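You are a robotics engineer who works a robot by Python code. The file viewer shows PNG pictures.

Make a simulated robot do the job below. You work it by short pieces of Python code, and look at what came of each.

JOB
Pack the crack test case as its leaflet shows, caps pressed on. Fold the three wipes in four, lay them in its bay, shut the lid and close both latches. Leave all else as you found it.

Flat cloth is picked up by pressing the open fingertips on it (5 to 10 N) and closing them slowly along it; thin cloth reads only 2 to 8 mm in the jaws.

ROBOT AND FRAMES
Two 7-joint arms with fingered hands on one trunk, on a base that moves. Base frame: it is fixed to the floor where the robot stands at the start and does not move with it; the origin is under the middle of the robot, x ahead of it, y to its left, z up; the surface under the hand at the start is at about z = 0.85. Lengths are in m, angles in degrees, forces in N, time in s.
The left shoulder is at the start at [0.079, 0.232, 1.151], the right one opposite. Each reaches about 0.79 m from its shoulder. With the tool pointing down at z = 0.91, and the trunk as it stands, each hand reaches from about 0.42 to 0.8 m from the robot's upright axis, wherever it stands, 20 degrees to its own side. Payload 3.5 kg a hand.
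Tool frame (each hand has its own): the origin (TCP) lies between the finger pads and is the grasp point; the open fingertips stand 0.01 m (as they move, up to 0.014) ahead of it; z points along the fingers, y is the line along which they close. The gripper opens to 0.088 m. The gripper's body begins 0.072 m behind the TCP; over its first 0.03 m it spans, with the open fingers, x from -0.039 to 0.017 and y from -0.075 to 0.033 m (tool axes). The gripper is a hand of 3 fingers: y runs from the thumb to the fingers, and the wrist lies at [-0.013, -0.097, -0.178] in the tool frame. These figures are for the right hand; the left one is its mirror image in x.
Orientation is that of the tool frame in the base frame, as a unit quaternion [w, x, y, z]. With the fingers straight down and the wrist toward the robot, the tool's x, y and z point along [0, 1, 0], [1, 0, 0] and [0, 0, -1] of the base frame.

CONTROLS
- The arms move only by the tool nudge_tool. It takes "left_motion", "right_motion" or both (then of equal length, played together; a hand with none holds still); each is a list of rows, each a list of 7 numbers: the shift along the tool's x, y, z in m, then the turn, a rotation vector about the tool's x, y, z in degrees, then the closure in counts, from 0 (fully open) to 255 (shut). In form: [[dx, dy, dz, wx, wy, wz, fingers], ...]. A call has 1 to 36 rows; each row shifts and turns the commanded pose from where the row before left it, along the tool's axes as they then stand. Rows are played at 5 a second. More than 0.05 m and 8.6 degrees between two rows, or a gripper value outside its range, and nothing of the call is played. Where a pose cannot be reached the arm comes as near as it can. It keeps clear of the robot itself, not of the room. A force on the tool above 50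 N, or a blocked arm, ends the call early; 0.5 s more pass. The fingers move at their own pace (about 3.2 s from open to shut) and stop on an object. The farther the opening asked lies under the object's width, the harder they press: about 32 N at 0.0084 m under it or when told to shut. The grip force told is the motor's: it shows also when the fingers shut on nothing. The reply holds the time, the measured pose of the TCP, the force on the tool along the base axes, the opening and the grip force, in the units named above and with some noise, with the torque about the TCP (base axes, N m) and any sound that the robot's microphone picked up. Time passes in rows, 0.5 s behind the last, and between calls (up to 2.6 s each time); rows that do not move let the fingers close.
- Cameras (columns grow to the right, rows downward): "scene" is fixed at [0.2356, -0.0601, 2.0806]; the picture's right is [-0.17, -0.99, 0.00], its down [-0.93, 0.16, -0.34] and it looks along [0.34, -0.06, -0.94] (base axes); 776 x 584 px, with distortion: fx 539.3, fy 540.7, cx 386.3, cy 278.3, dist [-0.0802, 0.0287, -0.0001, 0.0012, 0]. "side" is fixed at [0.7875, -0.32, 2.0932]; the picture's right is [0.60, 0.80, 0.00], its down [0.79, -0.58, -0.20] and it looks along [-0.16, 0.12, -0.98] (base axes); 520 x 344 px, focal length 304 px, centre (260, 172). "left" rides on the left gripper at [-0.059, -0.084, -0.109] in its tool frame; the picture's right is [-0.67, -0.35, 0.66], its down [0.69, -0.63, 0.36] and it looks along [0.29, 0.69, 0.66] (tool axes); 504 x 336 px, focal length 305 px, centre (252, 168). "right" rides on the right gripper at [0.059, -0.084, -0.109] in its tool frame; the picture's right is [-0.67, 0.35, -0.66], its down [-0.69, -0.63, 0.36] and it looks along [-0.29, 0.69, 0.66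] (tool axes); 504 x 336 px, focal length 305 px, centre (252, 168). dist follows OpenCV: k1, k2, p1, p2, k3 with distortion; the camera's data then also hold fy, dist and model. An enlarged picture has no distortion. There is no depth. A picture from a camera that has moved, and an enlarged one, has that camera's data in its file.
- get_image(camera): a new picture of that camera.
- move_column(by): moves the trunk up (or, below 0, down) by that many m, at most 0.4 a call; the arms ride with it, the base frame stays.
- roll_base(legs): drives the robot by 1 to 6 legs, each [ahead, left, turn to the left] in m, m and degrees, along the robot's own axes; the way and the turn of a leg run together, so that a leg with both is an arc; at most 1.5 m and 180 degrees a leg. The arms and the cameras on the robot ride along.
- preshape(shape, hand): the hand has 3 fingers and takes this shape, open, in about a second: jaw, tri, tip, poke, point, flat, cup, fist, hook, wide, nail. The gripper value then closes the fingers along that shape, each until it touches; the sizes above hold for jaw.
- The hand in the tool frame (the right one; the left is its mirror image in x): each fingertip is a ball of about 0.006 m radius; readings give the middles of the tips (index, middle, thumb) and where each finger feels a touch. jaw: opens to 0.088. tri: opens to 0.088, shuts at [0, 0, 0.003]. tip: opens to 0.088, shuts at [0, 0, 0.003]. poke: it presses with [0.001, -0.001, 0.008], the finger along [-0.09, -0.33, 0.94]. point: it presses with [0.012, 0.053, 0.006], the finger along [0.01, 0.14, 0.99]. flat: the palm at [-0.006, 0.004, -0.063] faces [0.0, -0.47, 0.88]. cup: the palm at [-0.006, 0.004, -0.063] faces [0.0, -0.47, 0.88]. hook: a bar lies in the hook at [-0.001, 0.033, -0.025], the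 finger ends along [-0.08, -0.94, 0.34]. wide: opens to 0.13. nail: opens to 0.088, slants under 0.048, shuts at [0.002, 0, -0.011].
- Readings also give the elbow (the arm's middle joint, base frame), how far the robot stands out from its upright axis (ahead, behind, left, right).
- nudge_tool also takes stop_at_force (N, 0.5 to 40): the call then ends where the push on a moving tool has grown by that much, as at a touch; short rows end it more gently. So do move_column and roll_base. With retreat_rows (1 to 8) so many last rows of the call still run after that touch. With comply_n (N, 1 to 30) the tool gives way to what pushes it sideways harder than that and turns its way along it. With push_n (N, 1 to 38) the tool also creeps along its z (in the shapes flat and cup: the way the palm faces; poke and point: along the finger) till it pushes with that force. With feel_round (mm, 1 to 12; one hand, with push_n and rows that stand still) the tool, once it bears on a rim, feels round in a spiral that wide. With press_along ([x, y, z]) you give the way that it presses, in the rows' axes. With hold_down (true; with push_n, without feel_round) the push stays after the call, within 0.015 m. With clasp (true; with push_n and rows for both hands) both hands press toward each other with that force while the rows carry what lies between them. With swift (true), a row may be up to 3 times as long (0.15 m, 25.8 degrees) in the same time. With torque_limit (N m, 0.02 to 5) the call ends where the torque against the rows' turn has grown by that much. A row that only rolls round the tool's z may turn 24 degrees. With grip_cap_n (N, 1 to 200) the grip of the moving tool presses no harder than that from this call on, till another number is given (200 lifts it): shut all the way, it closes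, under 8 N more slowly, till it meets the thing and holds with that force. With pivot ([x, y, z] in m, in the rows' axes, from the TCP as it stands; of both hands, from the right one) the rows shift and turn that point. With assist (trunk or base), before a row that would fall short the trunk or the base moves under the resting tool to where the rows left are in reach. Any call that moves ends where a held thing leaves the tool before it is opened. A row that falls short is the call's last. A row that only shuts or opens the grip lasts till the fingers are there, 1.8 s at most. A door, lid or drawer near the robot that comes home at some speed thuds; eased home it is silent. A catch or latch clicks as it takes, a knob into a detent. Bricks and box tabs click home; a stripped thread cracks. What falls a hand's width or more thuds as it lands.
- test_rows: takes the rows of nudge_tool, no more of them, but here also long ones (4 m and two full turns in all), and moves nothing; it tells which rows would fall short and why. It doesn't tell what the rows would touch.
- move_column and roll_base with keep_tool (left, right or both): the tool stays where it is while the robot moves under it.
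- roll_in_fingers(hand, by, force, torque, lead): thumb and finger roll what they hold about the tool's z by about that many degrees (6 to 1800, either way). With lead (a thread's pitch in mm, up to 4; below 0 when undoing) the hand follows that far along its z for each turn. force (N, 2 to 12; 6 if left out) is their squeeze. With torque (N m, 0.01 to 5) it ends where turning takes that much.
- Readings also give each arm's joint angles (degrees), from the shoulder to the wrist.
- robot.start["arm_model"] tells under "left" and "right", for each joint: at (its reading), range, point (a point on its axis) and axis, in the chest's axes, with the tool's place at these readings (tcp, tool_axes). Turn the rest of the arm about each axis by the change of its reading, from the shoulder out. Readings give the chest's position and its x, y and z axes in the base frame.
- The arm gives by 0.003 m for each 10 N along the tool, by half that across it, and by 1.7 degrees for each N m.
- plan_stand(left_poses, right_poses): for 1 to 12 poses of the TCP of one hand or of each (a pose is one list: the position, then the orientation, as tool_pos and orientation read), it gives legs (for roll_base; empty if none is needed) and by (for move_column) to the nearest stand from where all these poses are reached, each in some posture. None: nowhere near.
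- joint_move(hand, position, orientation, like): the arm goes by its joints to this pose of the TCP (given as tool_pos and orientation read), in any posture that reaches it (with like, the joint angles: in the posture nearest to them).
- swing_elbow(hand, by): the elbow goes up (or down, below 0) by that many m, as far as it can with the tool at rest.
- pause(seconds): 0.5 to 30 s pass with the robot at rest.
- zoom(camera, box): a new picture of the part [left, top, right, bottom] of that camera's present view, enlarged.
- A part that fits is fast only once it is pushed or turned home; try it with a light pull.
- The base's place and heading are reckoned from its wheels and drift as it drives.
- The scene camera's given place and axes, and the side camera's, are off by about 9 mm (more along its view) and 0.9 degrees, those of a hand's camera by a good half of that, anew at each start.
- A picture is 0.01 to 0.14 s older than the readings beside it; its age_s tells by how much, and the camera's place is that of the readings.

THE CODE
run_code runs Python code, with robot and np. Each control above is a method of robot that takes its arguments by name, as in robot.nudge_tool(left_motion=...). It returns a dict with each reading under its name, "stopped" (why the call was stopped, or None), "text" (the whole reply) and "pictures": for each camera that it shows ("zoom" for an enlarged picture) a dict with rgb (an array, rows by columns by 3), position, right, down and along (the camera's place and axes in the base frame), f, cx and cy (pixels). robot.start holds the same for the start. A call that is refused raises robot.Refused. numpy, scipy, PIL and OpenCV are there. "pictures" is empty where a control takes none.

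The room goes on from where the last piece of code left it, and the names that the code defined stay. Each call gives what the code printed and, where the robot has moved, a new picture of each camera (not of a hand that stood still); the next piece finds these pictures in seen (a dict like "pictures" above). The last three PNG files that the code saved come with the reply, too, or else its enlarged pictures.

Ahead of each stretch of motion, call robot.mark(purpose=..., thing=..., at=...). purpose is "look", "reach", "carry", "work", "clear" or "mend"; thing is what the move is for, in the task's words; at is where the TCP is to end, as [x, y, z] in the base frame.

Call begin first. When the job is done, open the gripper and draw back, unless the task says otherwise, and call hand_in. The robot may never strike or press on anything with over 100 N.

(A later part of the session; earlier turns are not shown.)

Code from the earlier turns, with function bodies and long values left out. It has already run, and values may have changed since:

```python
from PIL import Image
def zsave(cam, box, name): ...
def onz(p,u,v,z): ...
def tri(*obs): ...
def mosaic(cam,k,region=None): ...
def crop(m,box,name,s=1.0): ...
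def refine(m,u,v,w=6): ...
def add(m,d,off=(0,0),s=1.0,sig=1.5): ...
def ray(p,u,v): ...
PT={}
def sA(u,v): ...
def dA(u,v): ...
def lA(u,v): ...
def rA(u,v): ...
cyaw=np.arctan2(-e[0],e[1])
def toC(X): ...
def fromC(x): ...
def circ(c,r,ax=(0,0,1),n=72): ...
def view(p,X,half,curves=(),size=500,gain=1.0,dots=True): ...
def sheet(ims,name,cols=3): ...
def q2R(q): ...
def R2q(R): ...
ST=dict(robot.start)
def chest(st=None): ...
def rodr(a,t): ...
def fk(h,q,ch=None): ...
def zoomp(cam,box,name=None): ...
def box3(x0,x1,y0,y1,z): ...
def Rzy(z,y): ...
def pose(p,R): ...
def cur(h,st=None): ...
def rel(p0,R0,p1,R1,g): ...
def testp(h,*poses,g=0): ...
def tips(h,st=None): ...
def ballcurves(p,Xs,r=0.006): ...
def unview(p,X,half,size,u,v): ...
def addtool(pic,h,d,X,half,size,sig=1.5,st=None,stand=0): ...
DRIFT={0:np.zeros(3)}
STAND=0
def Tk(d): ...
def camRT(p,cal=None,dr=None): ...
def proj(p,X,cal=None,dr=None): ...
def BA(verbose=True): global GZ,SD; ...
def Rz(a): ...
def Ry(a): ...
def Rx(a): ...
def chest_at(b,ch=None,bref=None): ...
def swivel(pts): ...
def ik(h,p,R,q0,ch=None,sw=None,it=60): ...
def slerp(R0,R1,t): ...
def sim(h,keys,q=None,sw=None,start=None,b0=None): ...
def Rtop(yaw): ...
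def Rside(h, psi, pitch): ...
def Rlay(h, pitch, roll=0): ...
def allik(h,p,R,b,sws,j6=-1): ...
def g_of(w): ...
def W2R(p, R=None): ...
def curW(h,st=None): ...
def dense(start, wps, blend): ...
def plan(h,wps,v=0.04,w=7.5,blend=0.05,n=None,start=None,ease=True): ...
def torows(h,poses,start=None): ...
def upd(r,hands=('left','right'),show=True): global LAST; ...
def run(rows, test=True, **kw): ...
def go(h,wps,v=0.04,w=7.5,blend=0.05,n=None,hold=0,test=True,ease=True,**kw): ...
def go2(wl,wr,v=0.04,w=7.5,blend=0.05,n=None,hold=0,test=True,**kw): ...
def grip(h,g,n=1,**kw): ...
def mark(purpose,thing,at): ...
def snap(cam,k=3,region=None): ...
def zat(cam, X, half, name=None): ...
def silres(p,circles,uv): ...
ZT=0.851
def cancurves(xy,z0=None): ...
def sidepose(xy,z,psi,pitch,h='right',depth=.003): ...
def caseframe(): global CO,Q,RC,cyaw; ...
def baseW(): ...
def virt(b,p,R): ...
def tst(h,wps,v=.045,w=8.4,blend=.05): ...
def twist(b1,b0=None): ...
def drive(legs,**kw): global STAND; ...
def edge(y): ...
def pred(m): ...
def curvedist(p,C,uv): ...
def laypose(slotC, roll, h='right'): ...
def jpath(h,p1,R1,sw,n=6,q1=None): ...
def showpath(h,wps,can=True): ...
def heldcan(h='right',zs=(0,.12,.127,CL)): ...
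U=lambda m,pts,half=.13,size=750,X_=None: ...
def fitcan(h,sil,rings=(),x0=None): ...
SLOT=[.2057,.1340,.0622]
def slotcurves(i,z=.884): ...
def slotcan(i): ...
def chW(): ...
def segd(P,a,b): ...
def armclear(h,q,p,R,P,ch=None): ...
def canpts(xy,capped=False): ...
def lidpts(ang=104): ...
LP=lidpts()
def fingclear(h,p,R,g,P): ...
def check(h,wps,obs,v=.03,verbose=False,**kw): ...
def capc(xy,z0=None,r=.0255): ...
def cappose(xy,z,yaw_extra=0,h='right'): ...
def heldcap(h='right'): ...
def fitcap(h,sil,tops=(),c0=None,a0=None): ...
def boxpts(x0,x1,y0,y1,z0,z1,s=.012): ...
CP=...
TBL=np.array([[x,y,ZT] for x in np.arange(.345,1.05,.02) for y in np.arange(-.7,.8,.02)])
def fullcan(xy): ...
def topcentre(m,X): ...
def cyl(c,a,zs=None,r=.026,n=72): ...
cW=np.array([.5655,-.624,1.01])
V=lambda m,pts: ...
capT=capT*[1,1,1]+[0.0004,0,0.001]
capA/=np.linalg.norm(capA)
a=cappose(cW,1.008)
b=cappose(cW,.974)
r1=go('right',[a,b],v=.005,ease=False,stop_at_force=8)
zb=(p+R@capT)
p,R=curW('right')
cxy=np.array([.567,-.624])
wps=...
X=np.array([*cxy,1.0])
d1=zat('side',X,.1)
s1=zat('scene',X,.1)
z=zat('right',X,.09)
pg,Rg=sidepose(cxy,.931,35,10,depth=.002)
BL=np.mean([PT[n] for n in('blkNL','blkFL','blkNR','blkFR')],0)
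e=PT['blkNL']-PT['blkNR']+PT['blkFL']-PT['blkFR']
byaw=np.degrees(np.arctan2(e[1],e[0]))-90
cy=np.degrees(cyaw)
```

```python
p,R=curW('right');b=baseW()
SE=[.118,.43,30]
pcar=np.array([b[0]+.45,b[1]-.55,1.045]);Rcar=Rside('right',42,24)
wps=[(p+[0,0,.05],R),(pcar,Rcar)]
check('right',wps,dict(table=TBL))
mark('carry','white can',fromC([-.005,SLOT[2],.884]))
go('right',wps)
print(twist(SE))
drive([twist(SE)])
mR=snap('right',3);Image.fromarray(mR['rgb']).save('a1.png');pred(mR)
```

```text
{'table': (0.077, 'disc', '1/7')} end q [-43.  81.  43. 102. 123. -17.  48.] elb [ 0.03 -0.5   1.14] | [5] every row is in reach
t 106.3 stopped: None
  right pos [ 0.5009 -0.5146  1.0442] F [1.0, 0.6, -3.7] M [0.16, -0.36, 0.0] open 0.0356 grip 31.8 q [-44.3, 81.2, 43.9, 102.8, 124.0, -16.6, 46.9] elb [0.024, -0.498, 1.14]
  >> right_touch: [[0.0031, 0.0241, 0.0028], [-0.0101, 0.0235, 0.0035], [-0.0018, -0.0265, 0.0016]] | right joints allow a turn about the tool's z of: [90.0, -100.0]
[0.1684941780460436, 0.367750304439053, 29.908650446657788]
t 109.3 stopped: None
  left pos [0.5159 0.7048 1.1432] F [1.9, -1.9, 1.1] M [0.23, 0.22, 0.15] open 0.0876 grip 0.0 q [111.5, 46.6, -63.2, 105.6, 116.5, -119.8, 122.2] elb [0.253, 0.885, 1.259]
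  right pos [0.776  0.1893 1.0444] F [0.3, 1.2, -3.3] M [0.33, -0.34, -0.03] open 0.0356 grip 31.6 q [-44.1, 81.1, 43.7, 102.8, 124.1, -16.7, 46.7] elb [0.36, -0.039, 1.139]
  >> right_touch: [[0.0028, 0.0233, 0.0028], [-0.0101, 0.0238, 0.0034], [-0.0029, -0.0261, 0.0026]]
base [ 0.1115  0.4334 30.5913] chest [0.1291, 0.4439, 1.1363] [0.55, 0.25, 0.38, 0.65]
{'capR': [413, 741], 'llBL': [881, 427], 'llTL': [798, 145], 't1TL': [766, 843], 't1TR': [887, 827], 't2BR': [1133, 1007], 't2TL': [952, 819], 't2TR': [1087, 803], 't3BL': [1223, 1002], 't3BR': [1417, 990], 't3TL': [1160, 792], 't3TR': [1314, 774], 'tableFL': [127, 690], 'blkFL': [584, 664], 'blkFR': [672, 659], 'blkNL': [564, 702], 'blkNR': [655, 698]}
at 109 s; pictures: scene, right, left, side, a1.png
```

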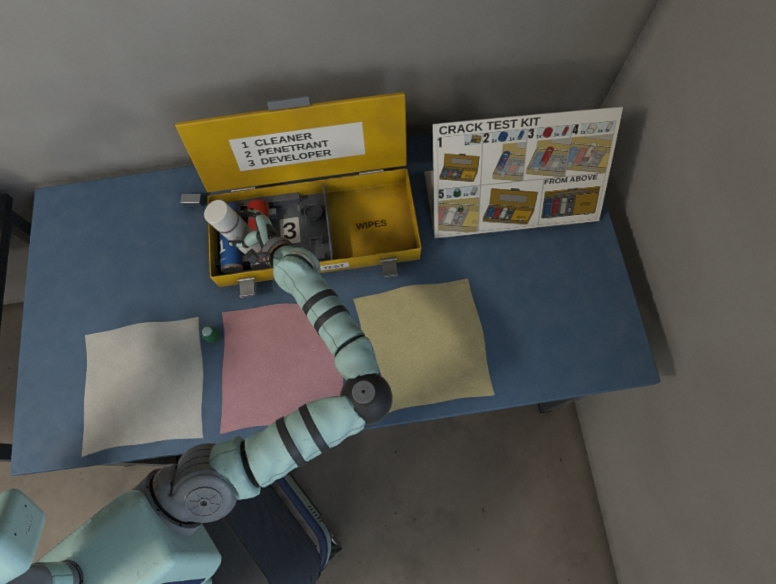

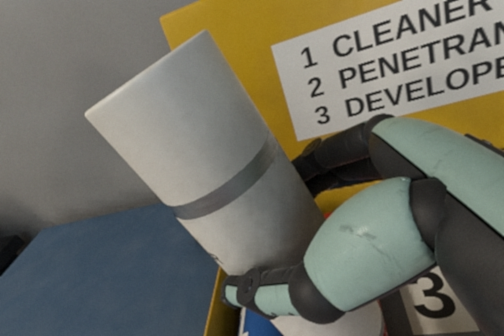

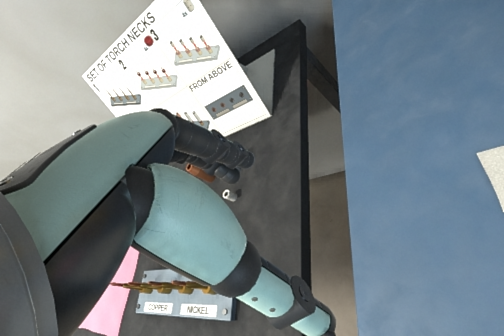

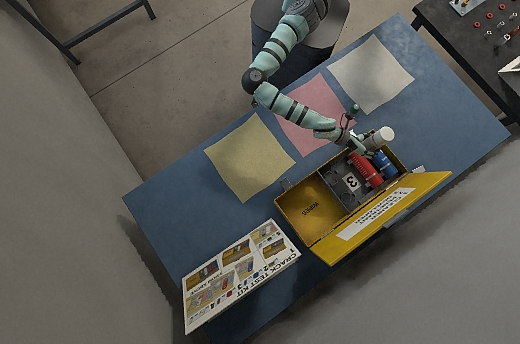

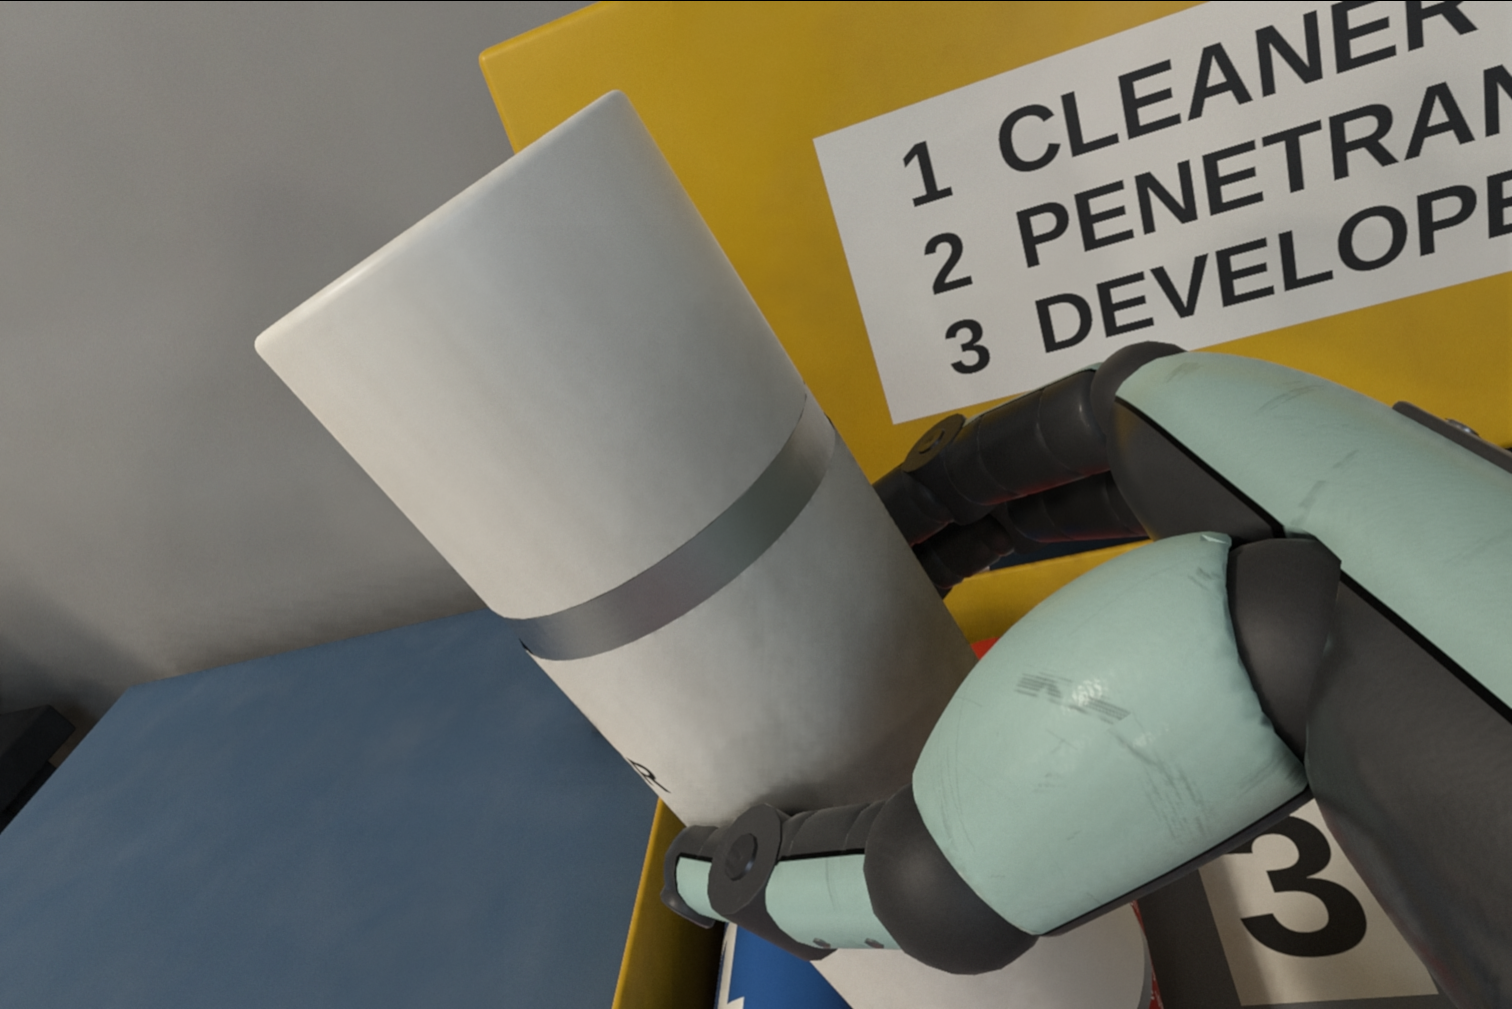

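```python
add(mR,dict(llTL=(813,138),llBL=(892,424),t3BL=(1241,1004),t3BR=(1439,994),tableFL=(132,687)),sig=2)
BA(False);caseframe();print(DRIFT[STAND][:2]*1000,np.degrees(DRIFT[STAND][2]),baseW())
canC,canA=fitcan('right',[(mR,[(256,348),(490,608),(688,825),(852,1005),(626,96),(806,385),(975,650),(400,226),(520,148),(1150,970)])],[(mR,.127,[(550,614),(680,548),(770,468)]),(mR,.120,[(580,659),(710,597),(800,515)])])
ph,Rh=laypose([0,SLOT[2],.955],18)
p,R=curW('right')
jw=jpath('right',ph,Rh,-85,q1=[67,73,-47,50,122,-132,155])
wps=[(np.array([.79,.16,1.03]),jw[1][1]),(np.array([.81,.125,1.0]),jw[3][1]),(ph,Rh)]
check('right',wps+[laypose([0,SLOT[2],.883],12)],dict(case=CP,lid=LP));showpath('right',wps)
```

```text
CO [0.8333 0.0383 0.    ] -1.538316273494499
[ 2.5516 -0.5531] 0.5782852735444547 [ 0.1119  0.4357 30.7783]
res mm [ 0.1 -0.4 -0.2  0.2  0.  -0.7  0.2  0.4 -0.2  0.1  0.1 -0.   0.3  0.1 -0.2  0. ]
tool [ 0.002  -0.0004 -0.0056] [ 0.9757 -0.0196 -0.2183] case: centre [-0.0618  0.1497  1.0485] axis [0.032  0.1946 0.9804]
goal q [  70.   74.  -51.   31.  114. -131.  135.] 3.304298140642519e-05 0.008495713032293236
{'case': (0.061, 'cam', '20/20'), 'lid': (0.021, 'cam', '20/20')} end q [-66. 147.  31.  28. 164. -95. 116.] elb [0.55 0.19 1.24] | [15] every row is in reach
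[0.78  0.186 1.041] q[-48.  86.  46.  99. 129. -23.  53.] e0.000 elb[ 0.37 -0.03  1.16] wr[0.65 0.06 1.12] bot[0.764 0.166 0.964] top[0.794 0.198 1.126]
[0.786 0.172 1.035] q[-54.  92.  50.  91. 138. -37.  62.] e0.000 elb[ 0.39 -0.02  1.19] wr[0.67 0.05 1.14] bot[0.751 0.153 0.964] top[0.82  0.183 1.115]
[0.792 0.157 1.027] q[-58.  99.  52.  81. 147. -52.  72.] e0.000 elb[0.42 0.   1.21] wr[0.7  0.04 1.16] bot[0.74  0.139 0.967] top[0.844 0.168 1.096]
[0.799 0.143 1.016] q[-62. 108.  52.  69. 152. -66.  81.] e0.000 elb[0.45 0.03 1.22] wr[0.74 0.04 1.18] bot[0.736 0.123 0.97 ] top[0.866 0.157 1.07 ]
[0.807 0.13  1.004] q[-66. 120.  47.  54. 163. -81.  87.] e0.000 elb[0.49 0.07 1.23] wr[0.77 0.05 1.19] bot[0.734 0.11  0.975] top[0.885 0.143 1.041]
[0.816 0.119 0.987] q[-66. 131.  42.  42. 164. -90.  95.] e0.035 elb[0.52 0.12 1.24] wr[0.8  0.09 1.22] bot[0.738 0.103 0.972] top[0.899 0.13  1.011]
[0.823 0.111 0.969] q[-66. 139.  39.  33. 164. -97. 105.] e0.083 elb[0.54 0.16 1.24] wr[0.82 0.13 1.25] bot[0.743 0.102 0.965] top[0.909 0.116 0.984]
[0.83  0.104 0.954] q[ -66.  146.   41.   21.  164. -108.  114.] e0.153 elb[0.55 0.19 1.24] wr[0.83 0.17 1.29] bot[0.749 0.102 0.957] top[0.917 0.102 0.96 ]
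at 109 s; pictures: scene, side
```

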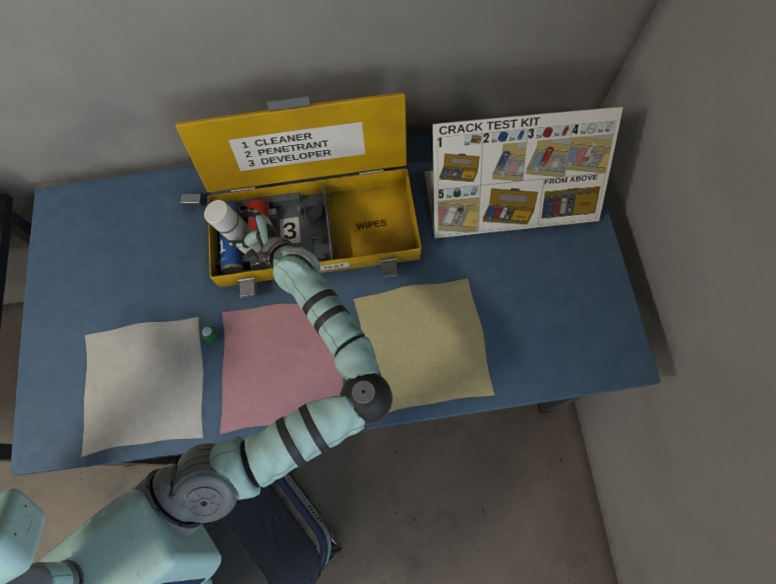

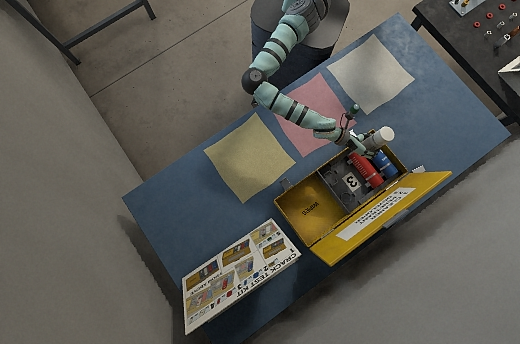

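```python
wps=[(np.array([.79,.16,1.02]),jw[1][1]),(np.array([.812,.125,.99]),jw[3][1]),(ph,Rh)]
go('right',wps,hold=1,w=6.5)
print(ST['right_fingertips'])
mR=snap('right',3);X=fromC([0,SLOT[2],.93]);s1=zat('scene',X,.16);d1=zat('side',X,.16)
Image.fromarray(mR['rgb']).save('a1.png');pred(mR)
sheet([view(q,X,.13,heldcan(),750,gain=1.6) for q in (s1,d1)],'a2.png',2)
```

```text
t 115.0 stopped: None
  right pos [0.8317 0.1    0.9501] F [-0.5, -0.3, -1.1] M [0.28, -0.18, 0.05] open 0.0351 grip 31.8 q [65.3, 75.5, -42.6, 36.2, 112.9, -135.5, 138.9] elb [0.568, 0.135, 1.135]
  >> right_touch: [[0.0039, 0.0224, 0.0029], [-0.0108, 0.024, 0.0025], [-0.0019, -0.0254, 0.0014]] | right joints allow a turn about the tool's z of: [0.0, -130.0]
[[0.0046, 0.0267, 0.0032], [-0.0094, 0.0267, 0.0036], [-0.0021, -0.0296, 0.0021]]
{'clBL': [763, 946], 'clBR': [1004, 560], 'clTL': [836, 989], 'clTR': [1077, 565], 'lfBL': [1142, 142], 'lfx3': [1236, 34], 'pFR': [1001, 771], 't2BR': [438, 859], 't2TR': [193, 648], 't3BL': [512, 771], 't3BR': [641, 622], 't3TL': [294, 557], 't3TR': [465, 410], 'tableNR': [1480, 334], 'yFL': [1040, 697], 'yFR': [1249, 283], 'yNR': [1370, 630], 'capB': [1481, 451]}
at 115 s; pictures: scene, right, side, a1.png, a2.png
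```

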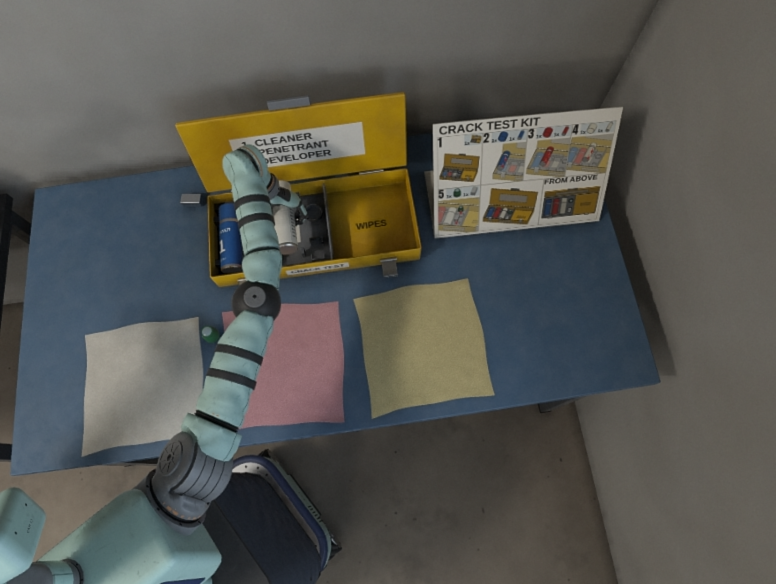

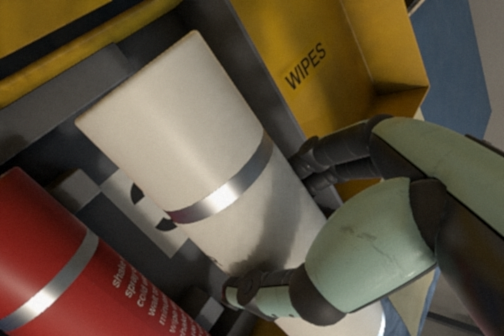

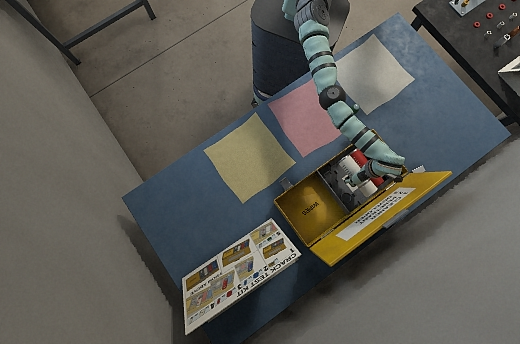

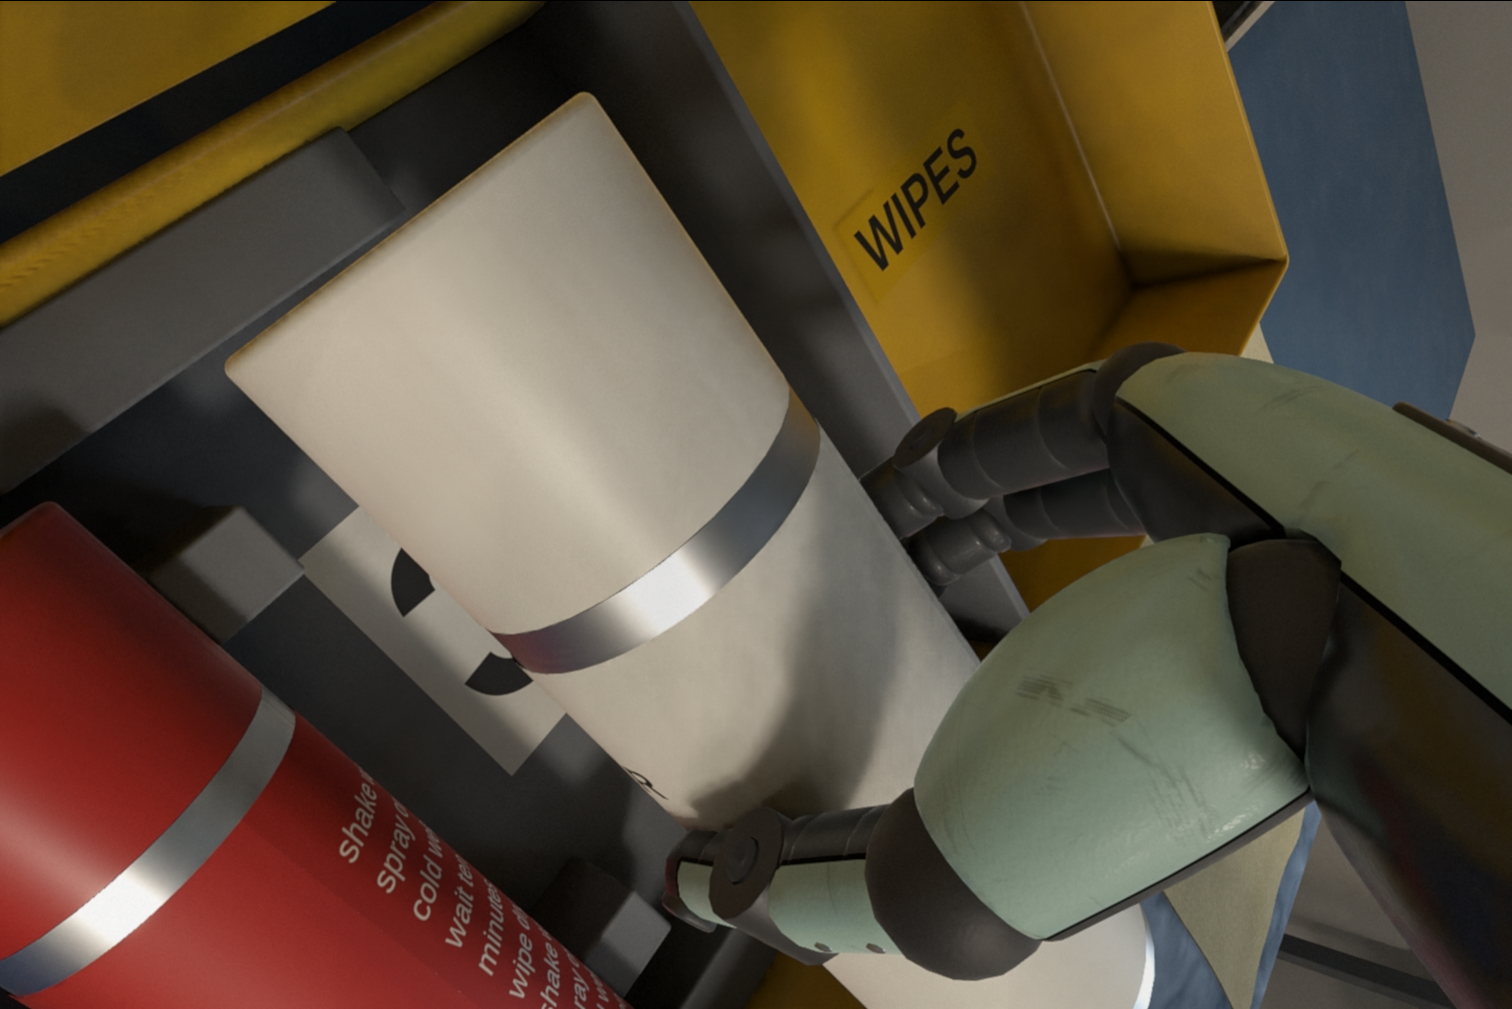

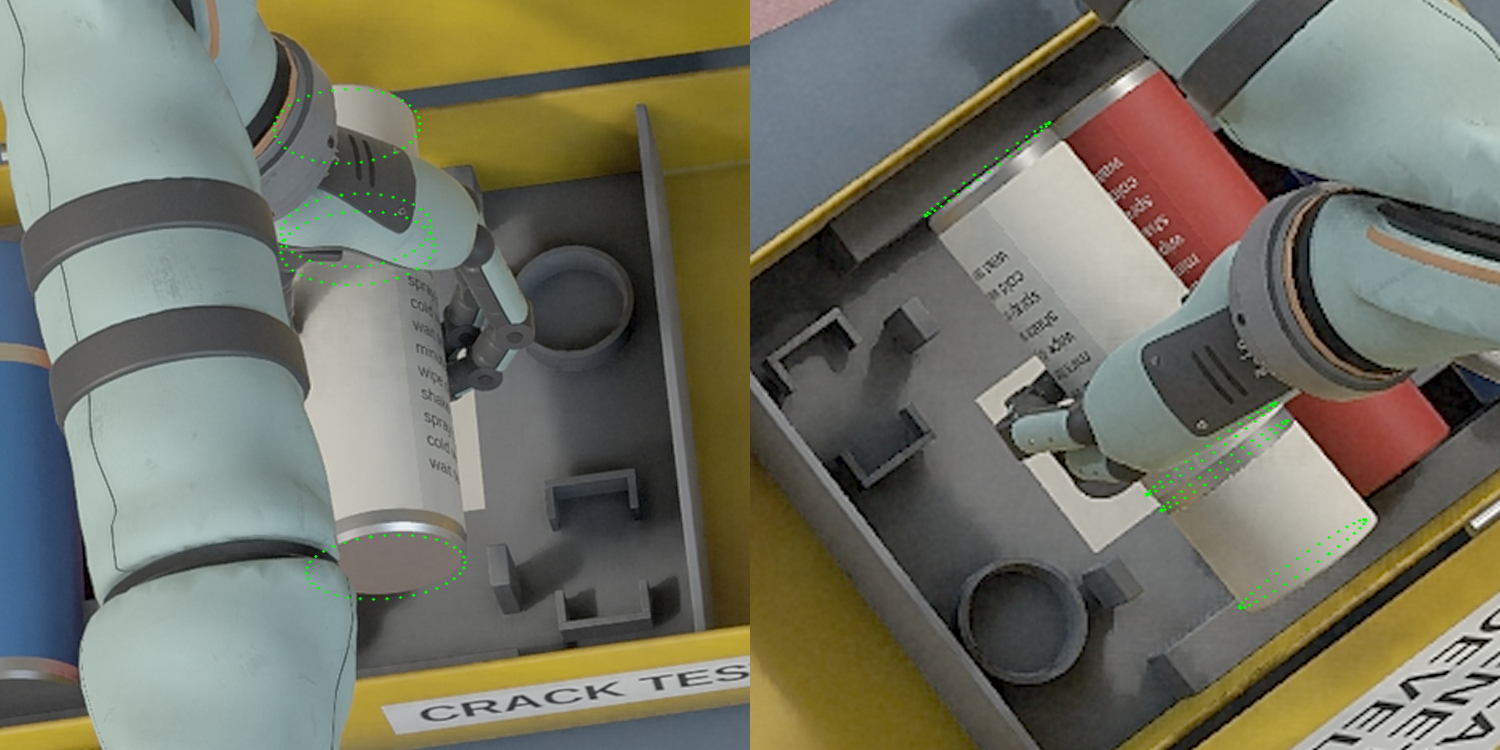

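```python
add(mR,dict(t3BL=(511,775),tableNR=(1474,334)),sig=1.5)
BA(False);caseframe();print(DRIFT[STAND][:2]*1000,np.degrees(DRIFT[STAND][2]))
V=lambda m,pts:(m,U(m,pts,.13,750))
canC,canA=fitcan('right',[(mR,[(226,372),(488,628),(688,828),(865,1005),(595,97),(792,388),(978,660),(380,238),(500,150),(1154,970)]),
 V(d1,[(180,224),(305,132),(250,318),(300,385),(370,215),(430,297),(440,540),(495,607),(627,522),(590,470),(570,572)]),V(s1,[(350,85),(395,95),(416,125),(457,440),(466,545),(385,595),(440,585)])],
 [(mR,.127,[(540,631),(670,555),(760,456)]),(mR,.120,[(570,672),(700,609),(790,514)])])
a=laypose([0,SLOT[2],.93],15);b=laypose([0,SLOT[2],.914],13)
go('right',[a,b],v=.015,w=4)
c=laypose([0,SLOT[2],.898],12);d=laypose([0,SLOT[2],.881],12)
go('right',[c,d],v=.005,w=2,ease=False,stop_at_force=7)
p,R=curW('right');print('can centre',toC(p+R@canC))
d1=zat('side',X,.16);s1=zat('scene',X,.16)
sheet([view(d1,X,.13,slotcan(2),750,gain=1.6),view(s1,X,.13,slotcan(2),750,gain=1.6)],'a2.png',2)
```

```text
CO [0.8334 0.038  0.    ] -1.5559392565369792
[ 2.9641 -1.8863] 0.616051145649955
res mm [ 1.3 -0.3 -0.1  0.2  0.5 -0.3  0.2  0.6  0.4  0.7 -0.2  1.8  0.4  2.1  0.2 -2.5 -0.2  0.8  0.9  1.6  0.4  0.1  0.4  1.3  0.3 -1.4  0.7  1.2  0.8  0.  -0.6
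  0.4  0.5  0.1]
tool [ 0.0044 -0.0012 -0.0047] [ 0.9778 -0.0473 -0.2041] case: centre [0.0023 0.0611 0.9539] axis [ 0.9994  0.0346 -0.0023]
t 116.4 stopped: None
  right pos [0.8297 0.1013 0.9096] F [0.3, 0.1, -0.9] M [0.15, -0.04, -0.01] open 0.0351 grip 31.8 q [61.6, 73.2, -44.6, 38.5, 109.1, -131.4, 142.8] elb [0.568, 0.138, 1.115]
  >> right_touch: [[0.0062, 0.0234, 0.003], [-0.0106, 0.0234, 0.0037], [-0.0005, -0.026, 0.0021]] | right joints allow a turn about the tool's z of: [0.0, -140.0]
t 118.2 stopped: None
  right pos [0.8294 0.0997 0.8789] F [0.9, -1.7, 4.6] M [0.22, -0.02, 0.06] open 0.0348 grip 32.2 q [58.9, 71.2, -45.1, 38.0, 104.6, -125.3, 140.1] elb [0.567, 0.14, 1.1]
  >> right_touch: [[0.0061, 0.0224, 0.0015], [-0.0093, 0.0237, 0.003], [-0.0014, -0.0262, 0.0016]] | right joints allow a turn about the tool's z of: [0.0, -130.0]
can centre [-0.0003  0.0618  0.8827]
at 118 s; pictures: scene, right, side, a2.png
```

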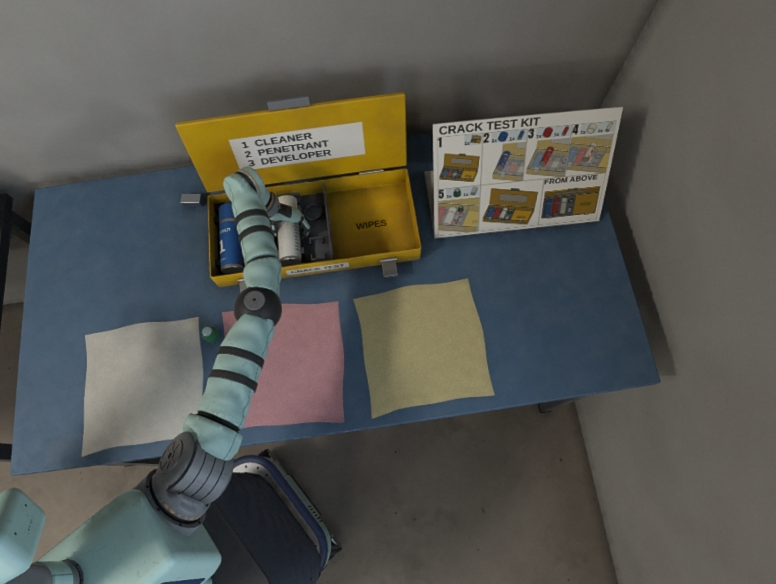

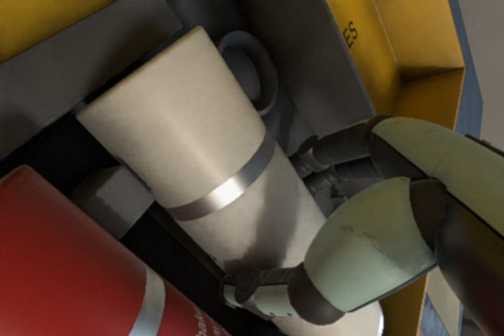

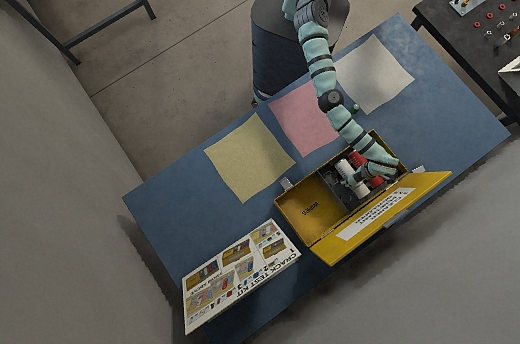

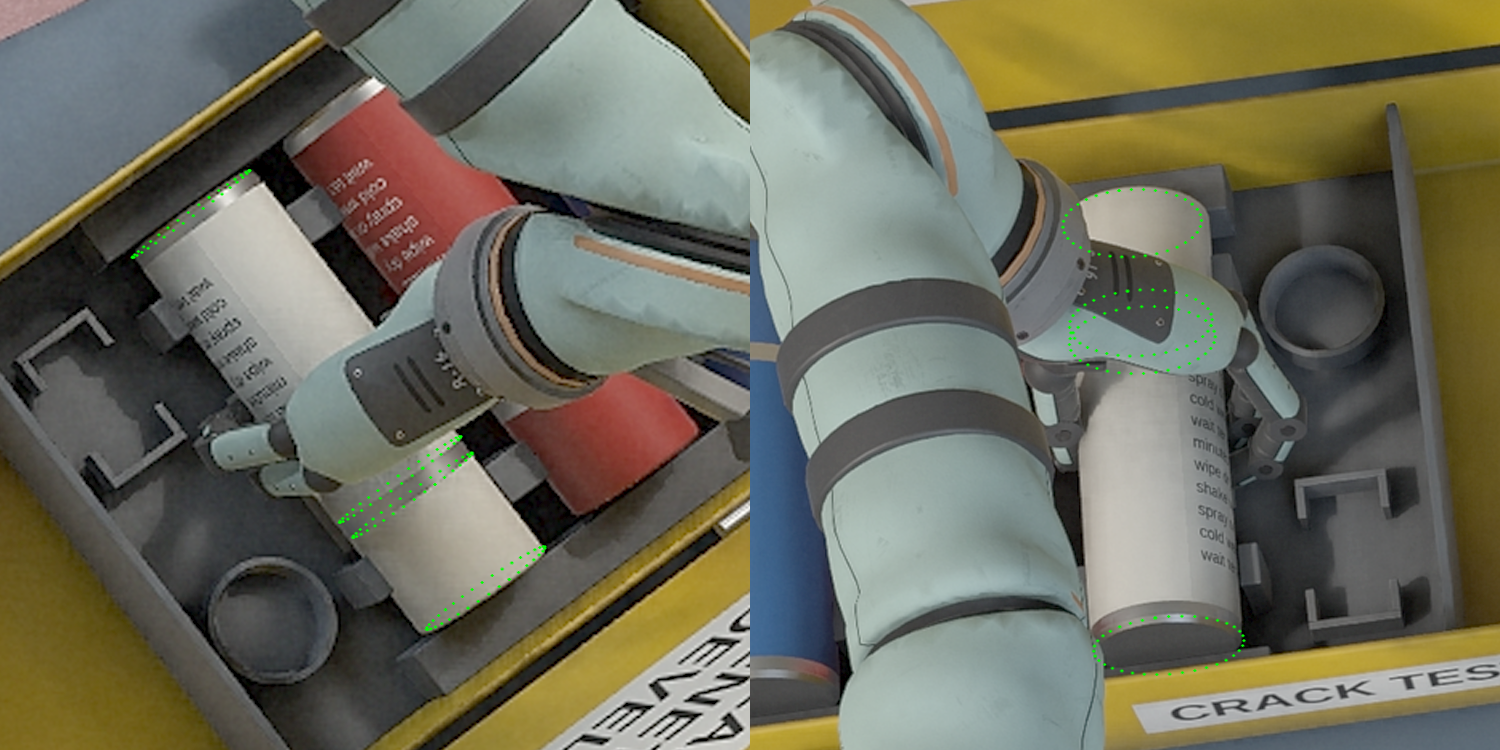

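```python
p,R=curW('right')
mark('clear','white can',p+[0,0,.07])
grip('right',g_of(.060),n=3)
print(ST['right_fingertips'])
p,R=curW('right');L0=PT['loupe'].copy();print(L0)
ring=fromC([.0506,-.0026,0])
for yw in(-45,-30,-10,20,45):
    Rl=Rtop(yw)
    wps=[(p+[0,0,.05],R),([.75,.17,.985],slerp(R,Rl,.5)),([*L0[:2],.965],Rl),([*L0[:2],.875],Rl)]
    w2=wps+[([*L0[:2],.965],Rl),([*ring[:2],.975],Rtop(0)),([*ring[:2],.885],Rtop(0))]
    print(yw,tst('right',w2));check('right',wps,dict(case=CP,lid=LP),blend=.03)
```

```text
t 120.9 stopped: None
  right pos [0.8298 0.0994 0.8785] F [0.4, -0.1, 2.4] M [0.11, -0.05, -0.06] open 0.0598 grip 0.1 q [59.1, 71.0, -45.1, 37.5, 104.4, -125.3, 139.8] elb [0.568, 0.141, 1.1]
  >> right joints allow a turn about the tool's z of: [0.0, -130.0]
[[0.0043, 0.0359, 0.0033], [-0.0094, 0.0362, 0.0024], [0.0003, -0.0373, 0.0019]]
[0.6129 0.3132 0.8904]
-45 [21] every row is in reach
{'case': (0.047, 'fing', '8/15'), 'lid': (0.03, 'cam', '1/15')} end q [ 120.   76. -141.  135.   89.  -92.  172.] elb [0.56 0.18 1.27] | [10] every row is in reach
-30 [22] every row is in reach
{'case': (0.046, 'fing', '17/17'), 'lid': (0.03, 'cam', '1/17')} end q [  37.   83.  -44.  139.   90. -130.  171.] elb [0.52 0.07 1.1 ] | [11] every row is in reach
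-10 [24] every row is in reach
{'case': (0.045, 'fing', '12/19'), 'lid': (0.03, 'cam', '1/19')} end q [  25.   90.  -36.  142.   71. -105.  140.] elb [0.5  0.04 1.12] | [13] every row is in reach
20 [27] every row is in reach
{'case': (0.045, 'fing', '15/23'), 'lid': (0.03, 'cam', '1/23')} end q [ 25. 107. -45. 141.  49. -59. 106.] elb [0.47 0.03 1.21] | [16] every row is in reach
45 [30] every row is in reach
{'case': (0.044, 'fing', '18/27'), 'lid': (0.03, 'cam', '1/27')} end q [ 33. 113. -57. 136.  48. -28.  69.] elb [0.46 0.03 1.23] | [19] every row is in reach
at 121 s; pictures: scene, right, side
```

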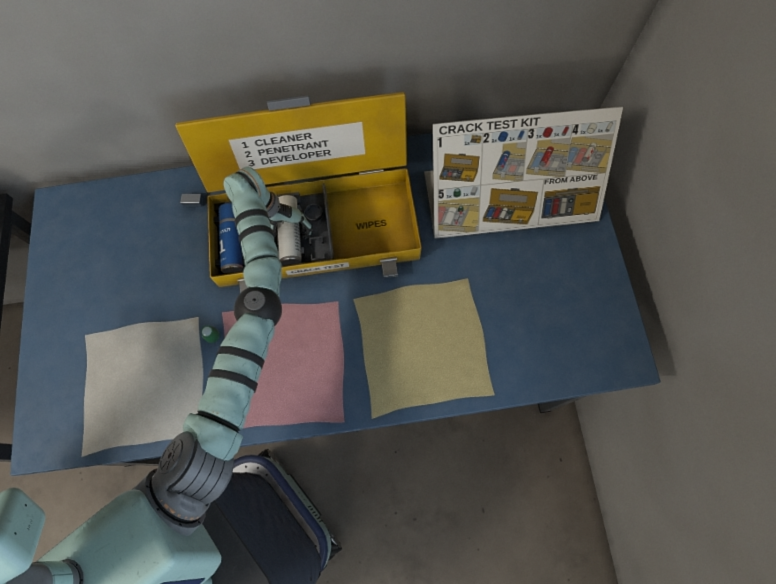

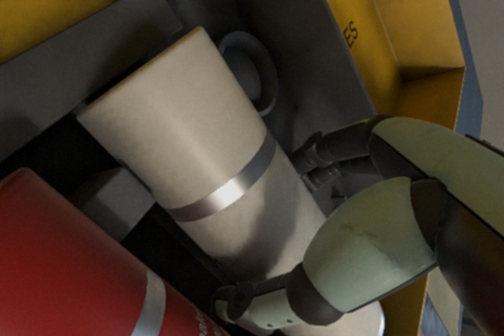

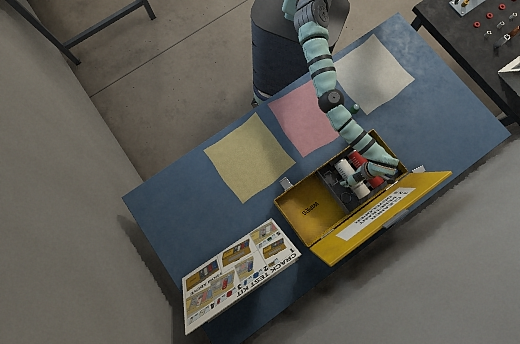

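```python
Rl=Rtop(-12)
wps=[(p+[0,0,.05],R),([.75,.17,.985],slerp(R,Rl,.5)),([*L0[:2],.965],Rl),([*L0[:2],.925],Rl)]
mark('reach','green loupe',[*L0[:2],.874])
go('right',wps,blend=.035)
def louc(xy,z0=None):
    z0=ZT if z0 is None else z0
    return [circ([*xy[:2],z0+z],r) for z,r in((0,.018),(.026,.018),(.040,.014))]
X=np.array([*L0[:2],.875]);mR=snap('right',3);d1=zat('side',X,.1);s1=zat('scene',X,.1)
Xr=fromC([0,.02,.87]);d2=zat('side',Xr,.12);s2=zat('scene',Xr,.12)
ringc=lambda:[circ(fromC([.0506,-.0026,.8695]),r) for r in(.0195,.0228)]
brk=lambda:[np.array([fromC([-.0493+a*.027,-.0026+b*.014,.8695]) for a,b in((1,1),(1,-1),(-1,-1),(-1,1),(1,1))])]
sheet([view(m,X,.04,louc(L0),500,gain=1.5) for m in(mR,d1,s1)]+[view(m,Xr,.09,ringc()+brk(),500,gain=2) for m in(d2,s2)],'a1.png')
```

```text
t 124.6 stopped: None
  right pos [0.6106 0.3129 0.9238] F [-0.2, -0.9, 2.7] M [0.18, 0.2, 0.07] open 0.0598 grip 0.0 q [12.7, 65.3, -1.1, 144.1, 95.8, -146.7, 142.7] elb [0.466, 0.05, 1.006]
  >> right joints allow a turn about the tool's z of: [10.0, 0.0]
at 125 s; pictures: scene, right, side, a1.png
```

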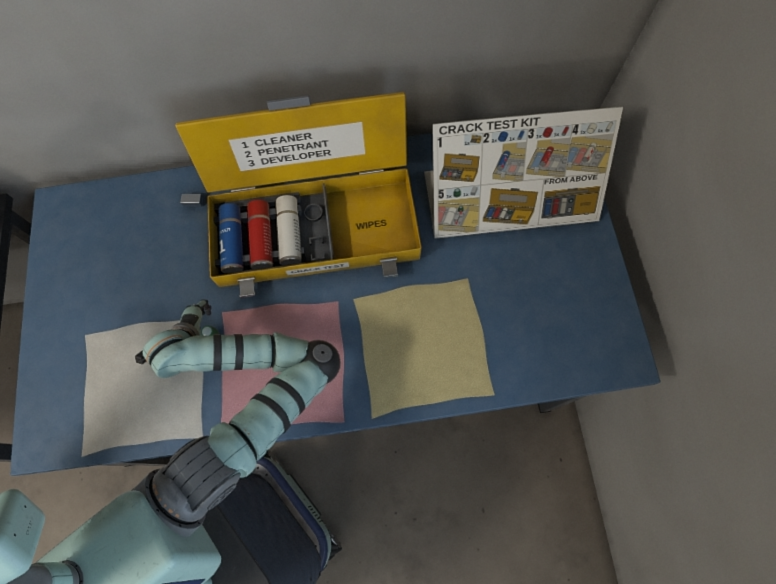

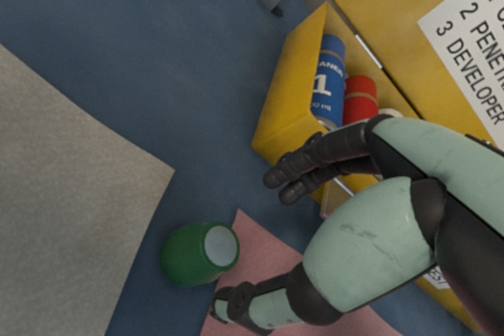

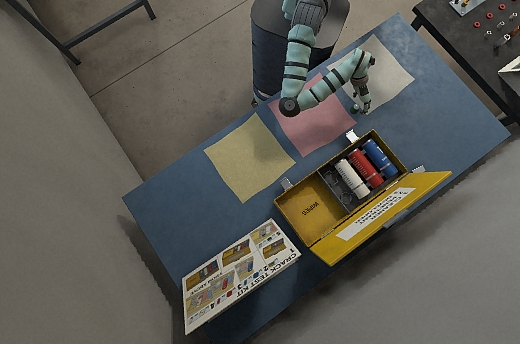

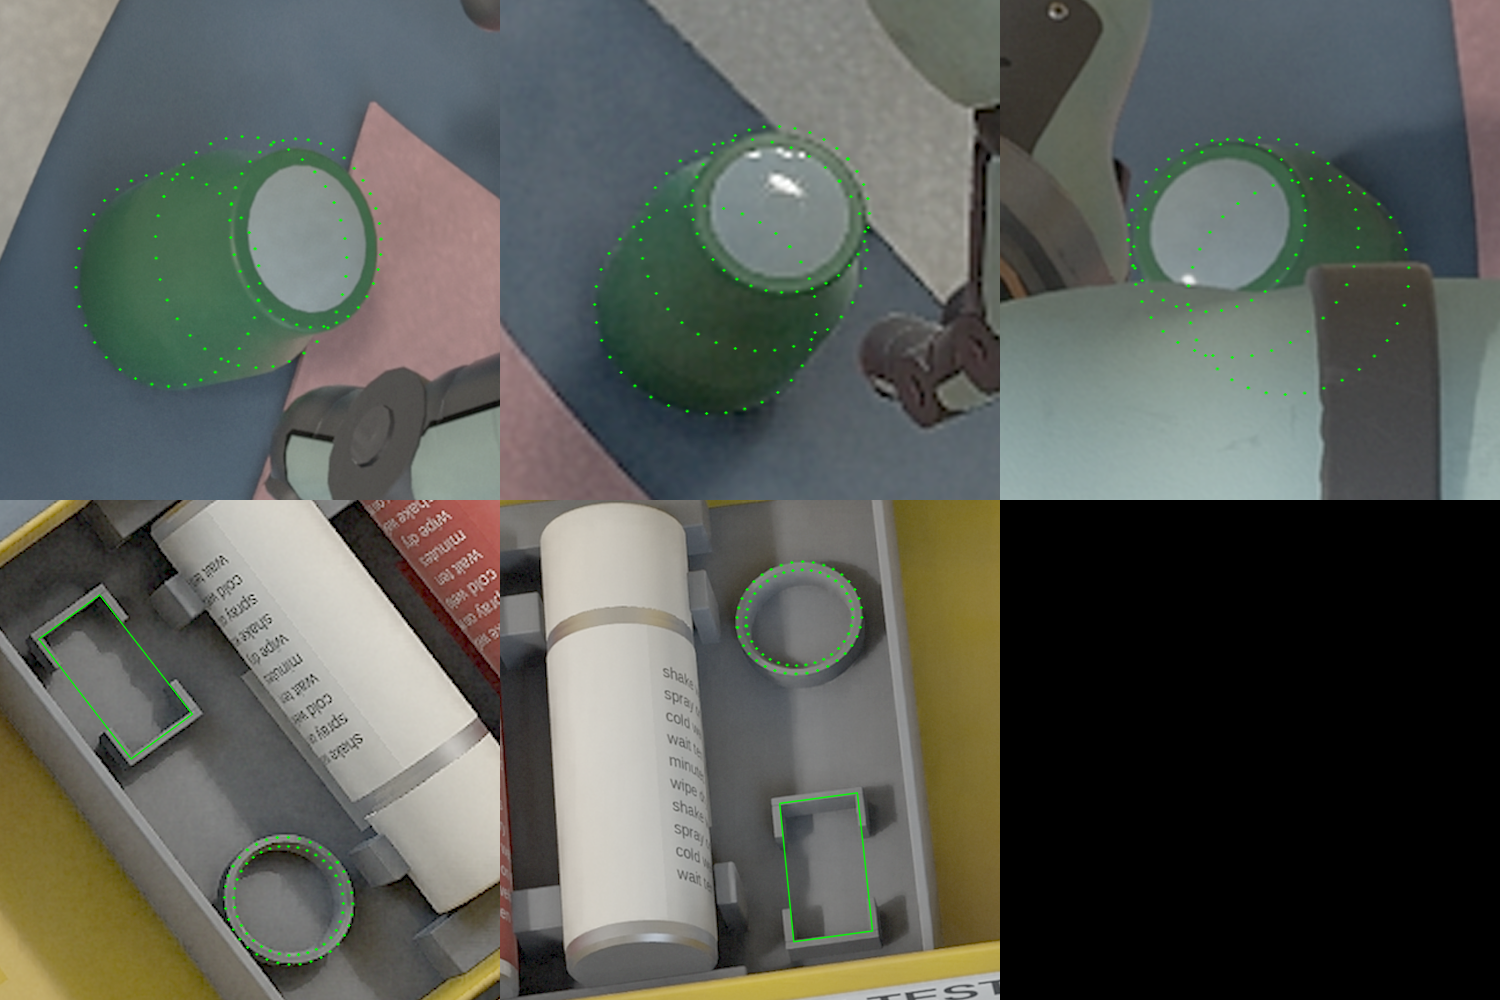

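```python
pl=np.array([L0[0]-.0005,L0[1],.8745])+Rl@[.0015,0,0]
check('right',[(pl,Rl)],dict(table=TBL))
go('right',[(pl,Rl)],v=.02)
grip('right',255,grip_cap_n=14);print(ST['right_fingertips'])
mR=snap('right',3);d1=zat('side',X,.1);s1=zat('scene',X,.1)
sheet([view(m,X,.04,louc(L0),500,gain=1.5) for m in(mR,d1,s1)],'a1.png')
p,R=curW('right');Rg=Rtop(-3)
wps=[(p+[0,0,.06],R),([.68,.24,.975],slerp(R,Rg,.4)),([ring[0]-.02,ring[1]+.01,.975],Rg),([*ring[:2],.94],Rg)]
check('right',wps+[([*ring[:2],.882],Rg)],dict(case=CP,lid=LP,table=TBL),blend=.04)
```

```text
{'table': (0.014, 'fing', '2/2')} end q [   7.   52.   -3.  140.   74. -140.  127.] elb [0.43 0.07 0.94] | [2] every row is in reach
t 126.6 stopped: None
  right pos [0.6149 0.3146 0.8737] F [-1.3, -1.0, 1.8] M [0.29, -0.06, 0.11] open 0.0598 grip 0.1 q [7.8, 58.9, -6.0, 140.6, 75.6, -135.8, 130.7] elb [0.441, 0.053, 0.971]
  >> right joints allow a turn about the tool's z of: [10.0, -330.0]
t 128.7 stopped: None
  right pos [0.6149 0.3146 0.8737] F [-1.1, -1.1, 2.1] M [0.32, -0.04, 0.12] open 0.0273 grip 9.6 q [7.8, 58.9, -6.0, 140.6, 75.6, -135.8, 130.8] elb [0.441, 0.053, 0.971]
  >> right_touch: [[0.0039, 0.0148, 0.0041], [-0.0092, 0.015, 0.0043], [-0.0007, -0.0195, 0.0037]] | right joints allow a turn about the tool's z of: [10.0, -330.0]
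[[0.0063, 0.0194, 0.0042], [-0.0103, 0.0199, 0.0037], [0.0009, -0.0237, 0.0028]]
{'case': (0.021, 'fing', '18/18'), 'lid': (0.023, 'fing', '18/18'), 'table': (0.021, 'fing', '18/18')} end q [ 30.  58.  34.  51.  59. -81.  13.] elb [0.51 0.1  1.01] | [12] every row is in reach
at 129 s; pictures: scene, right, side, a1.png
```

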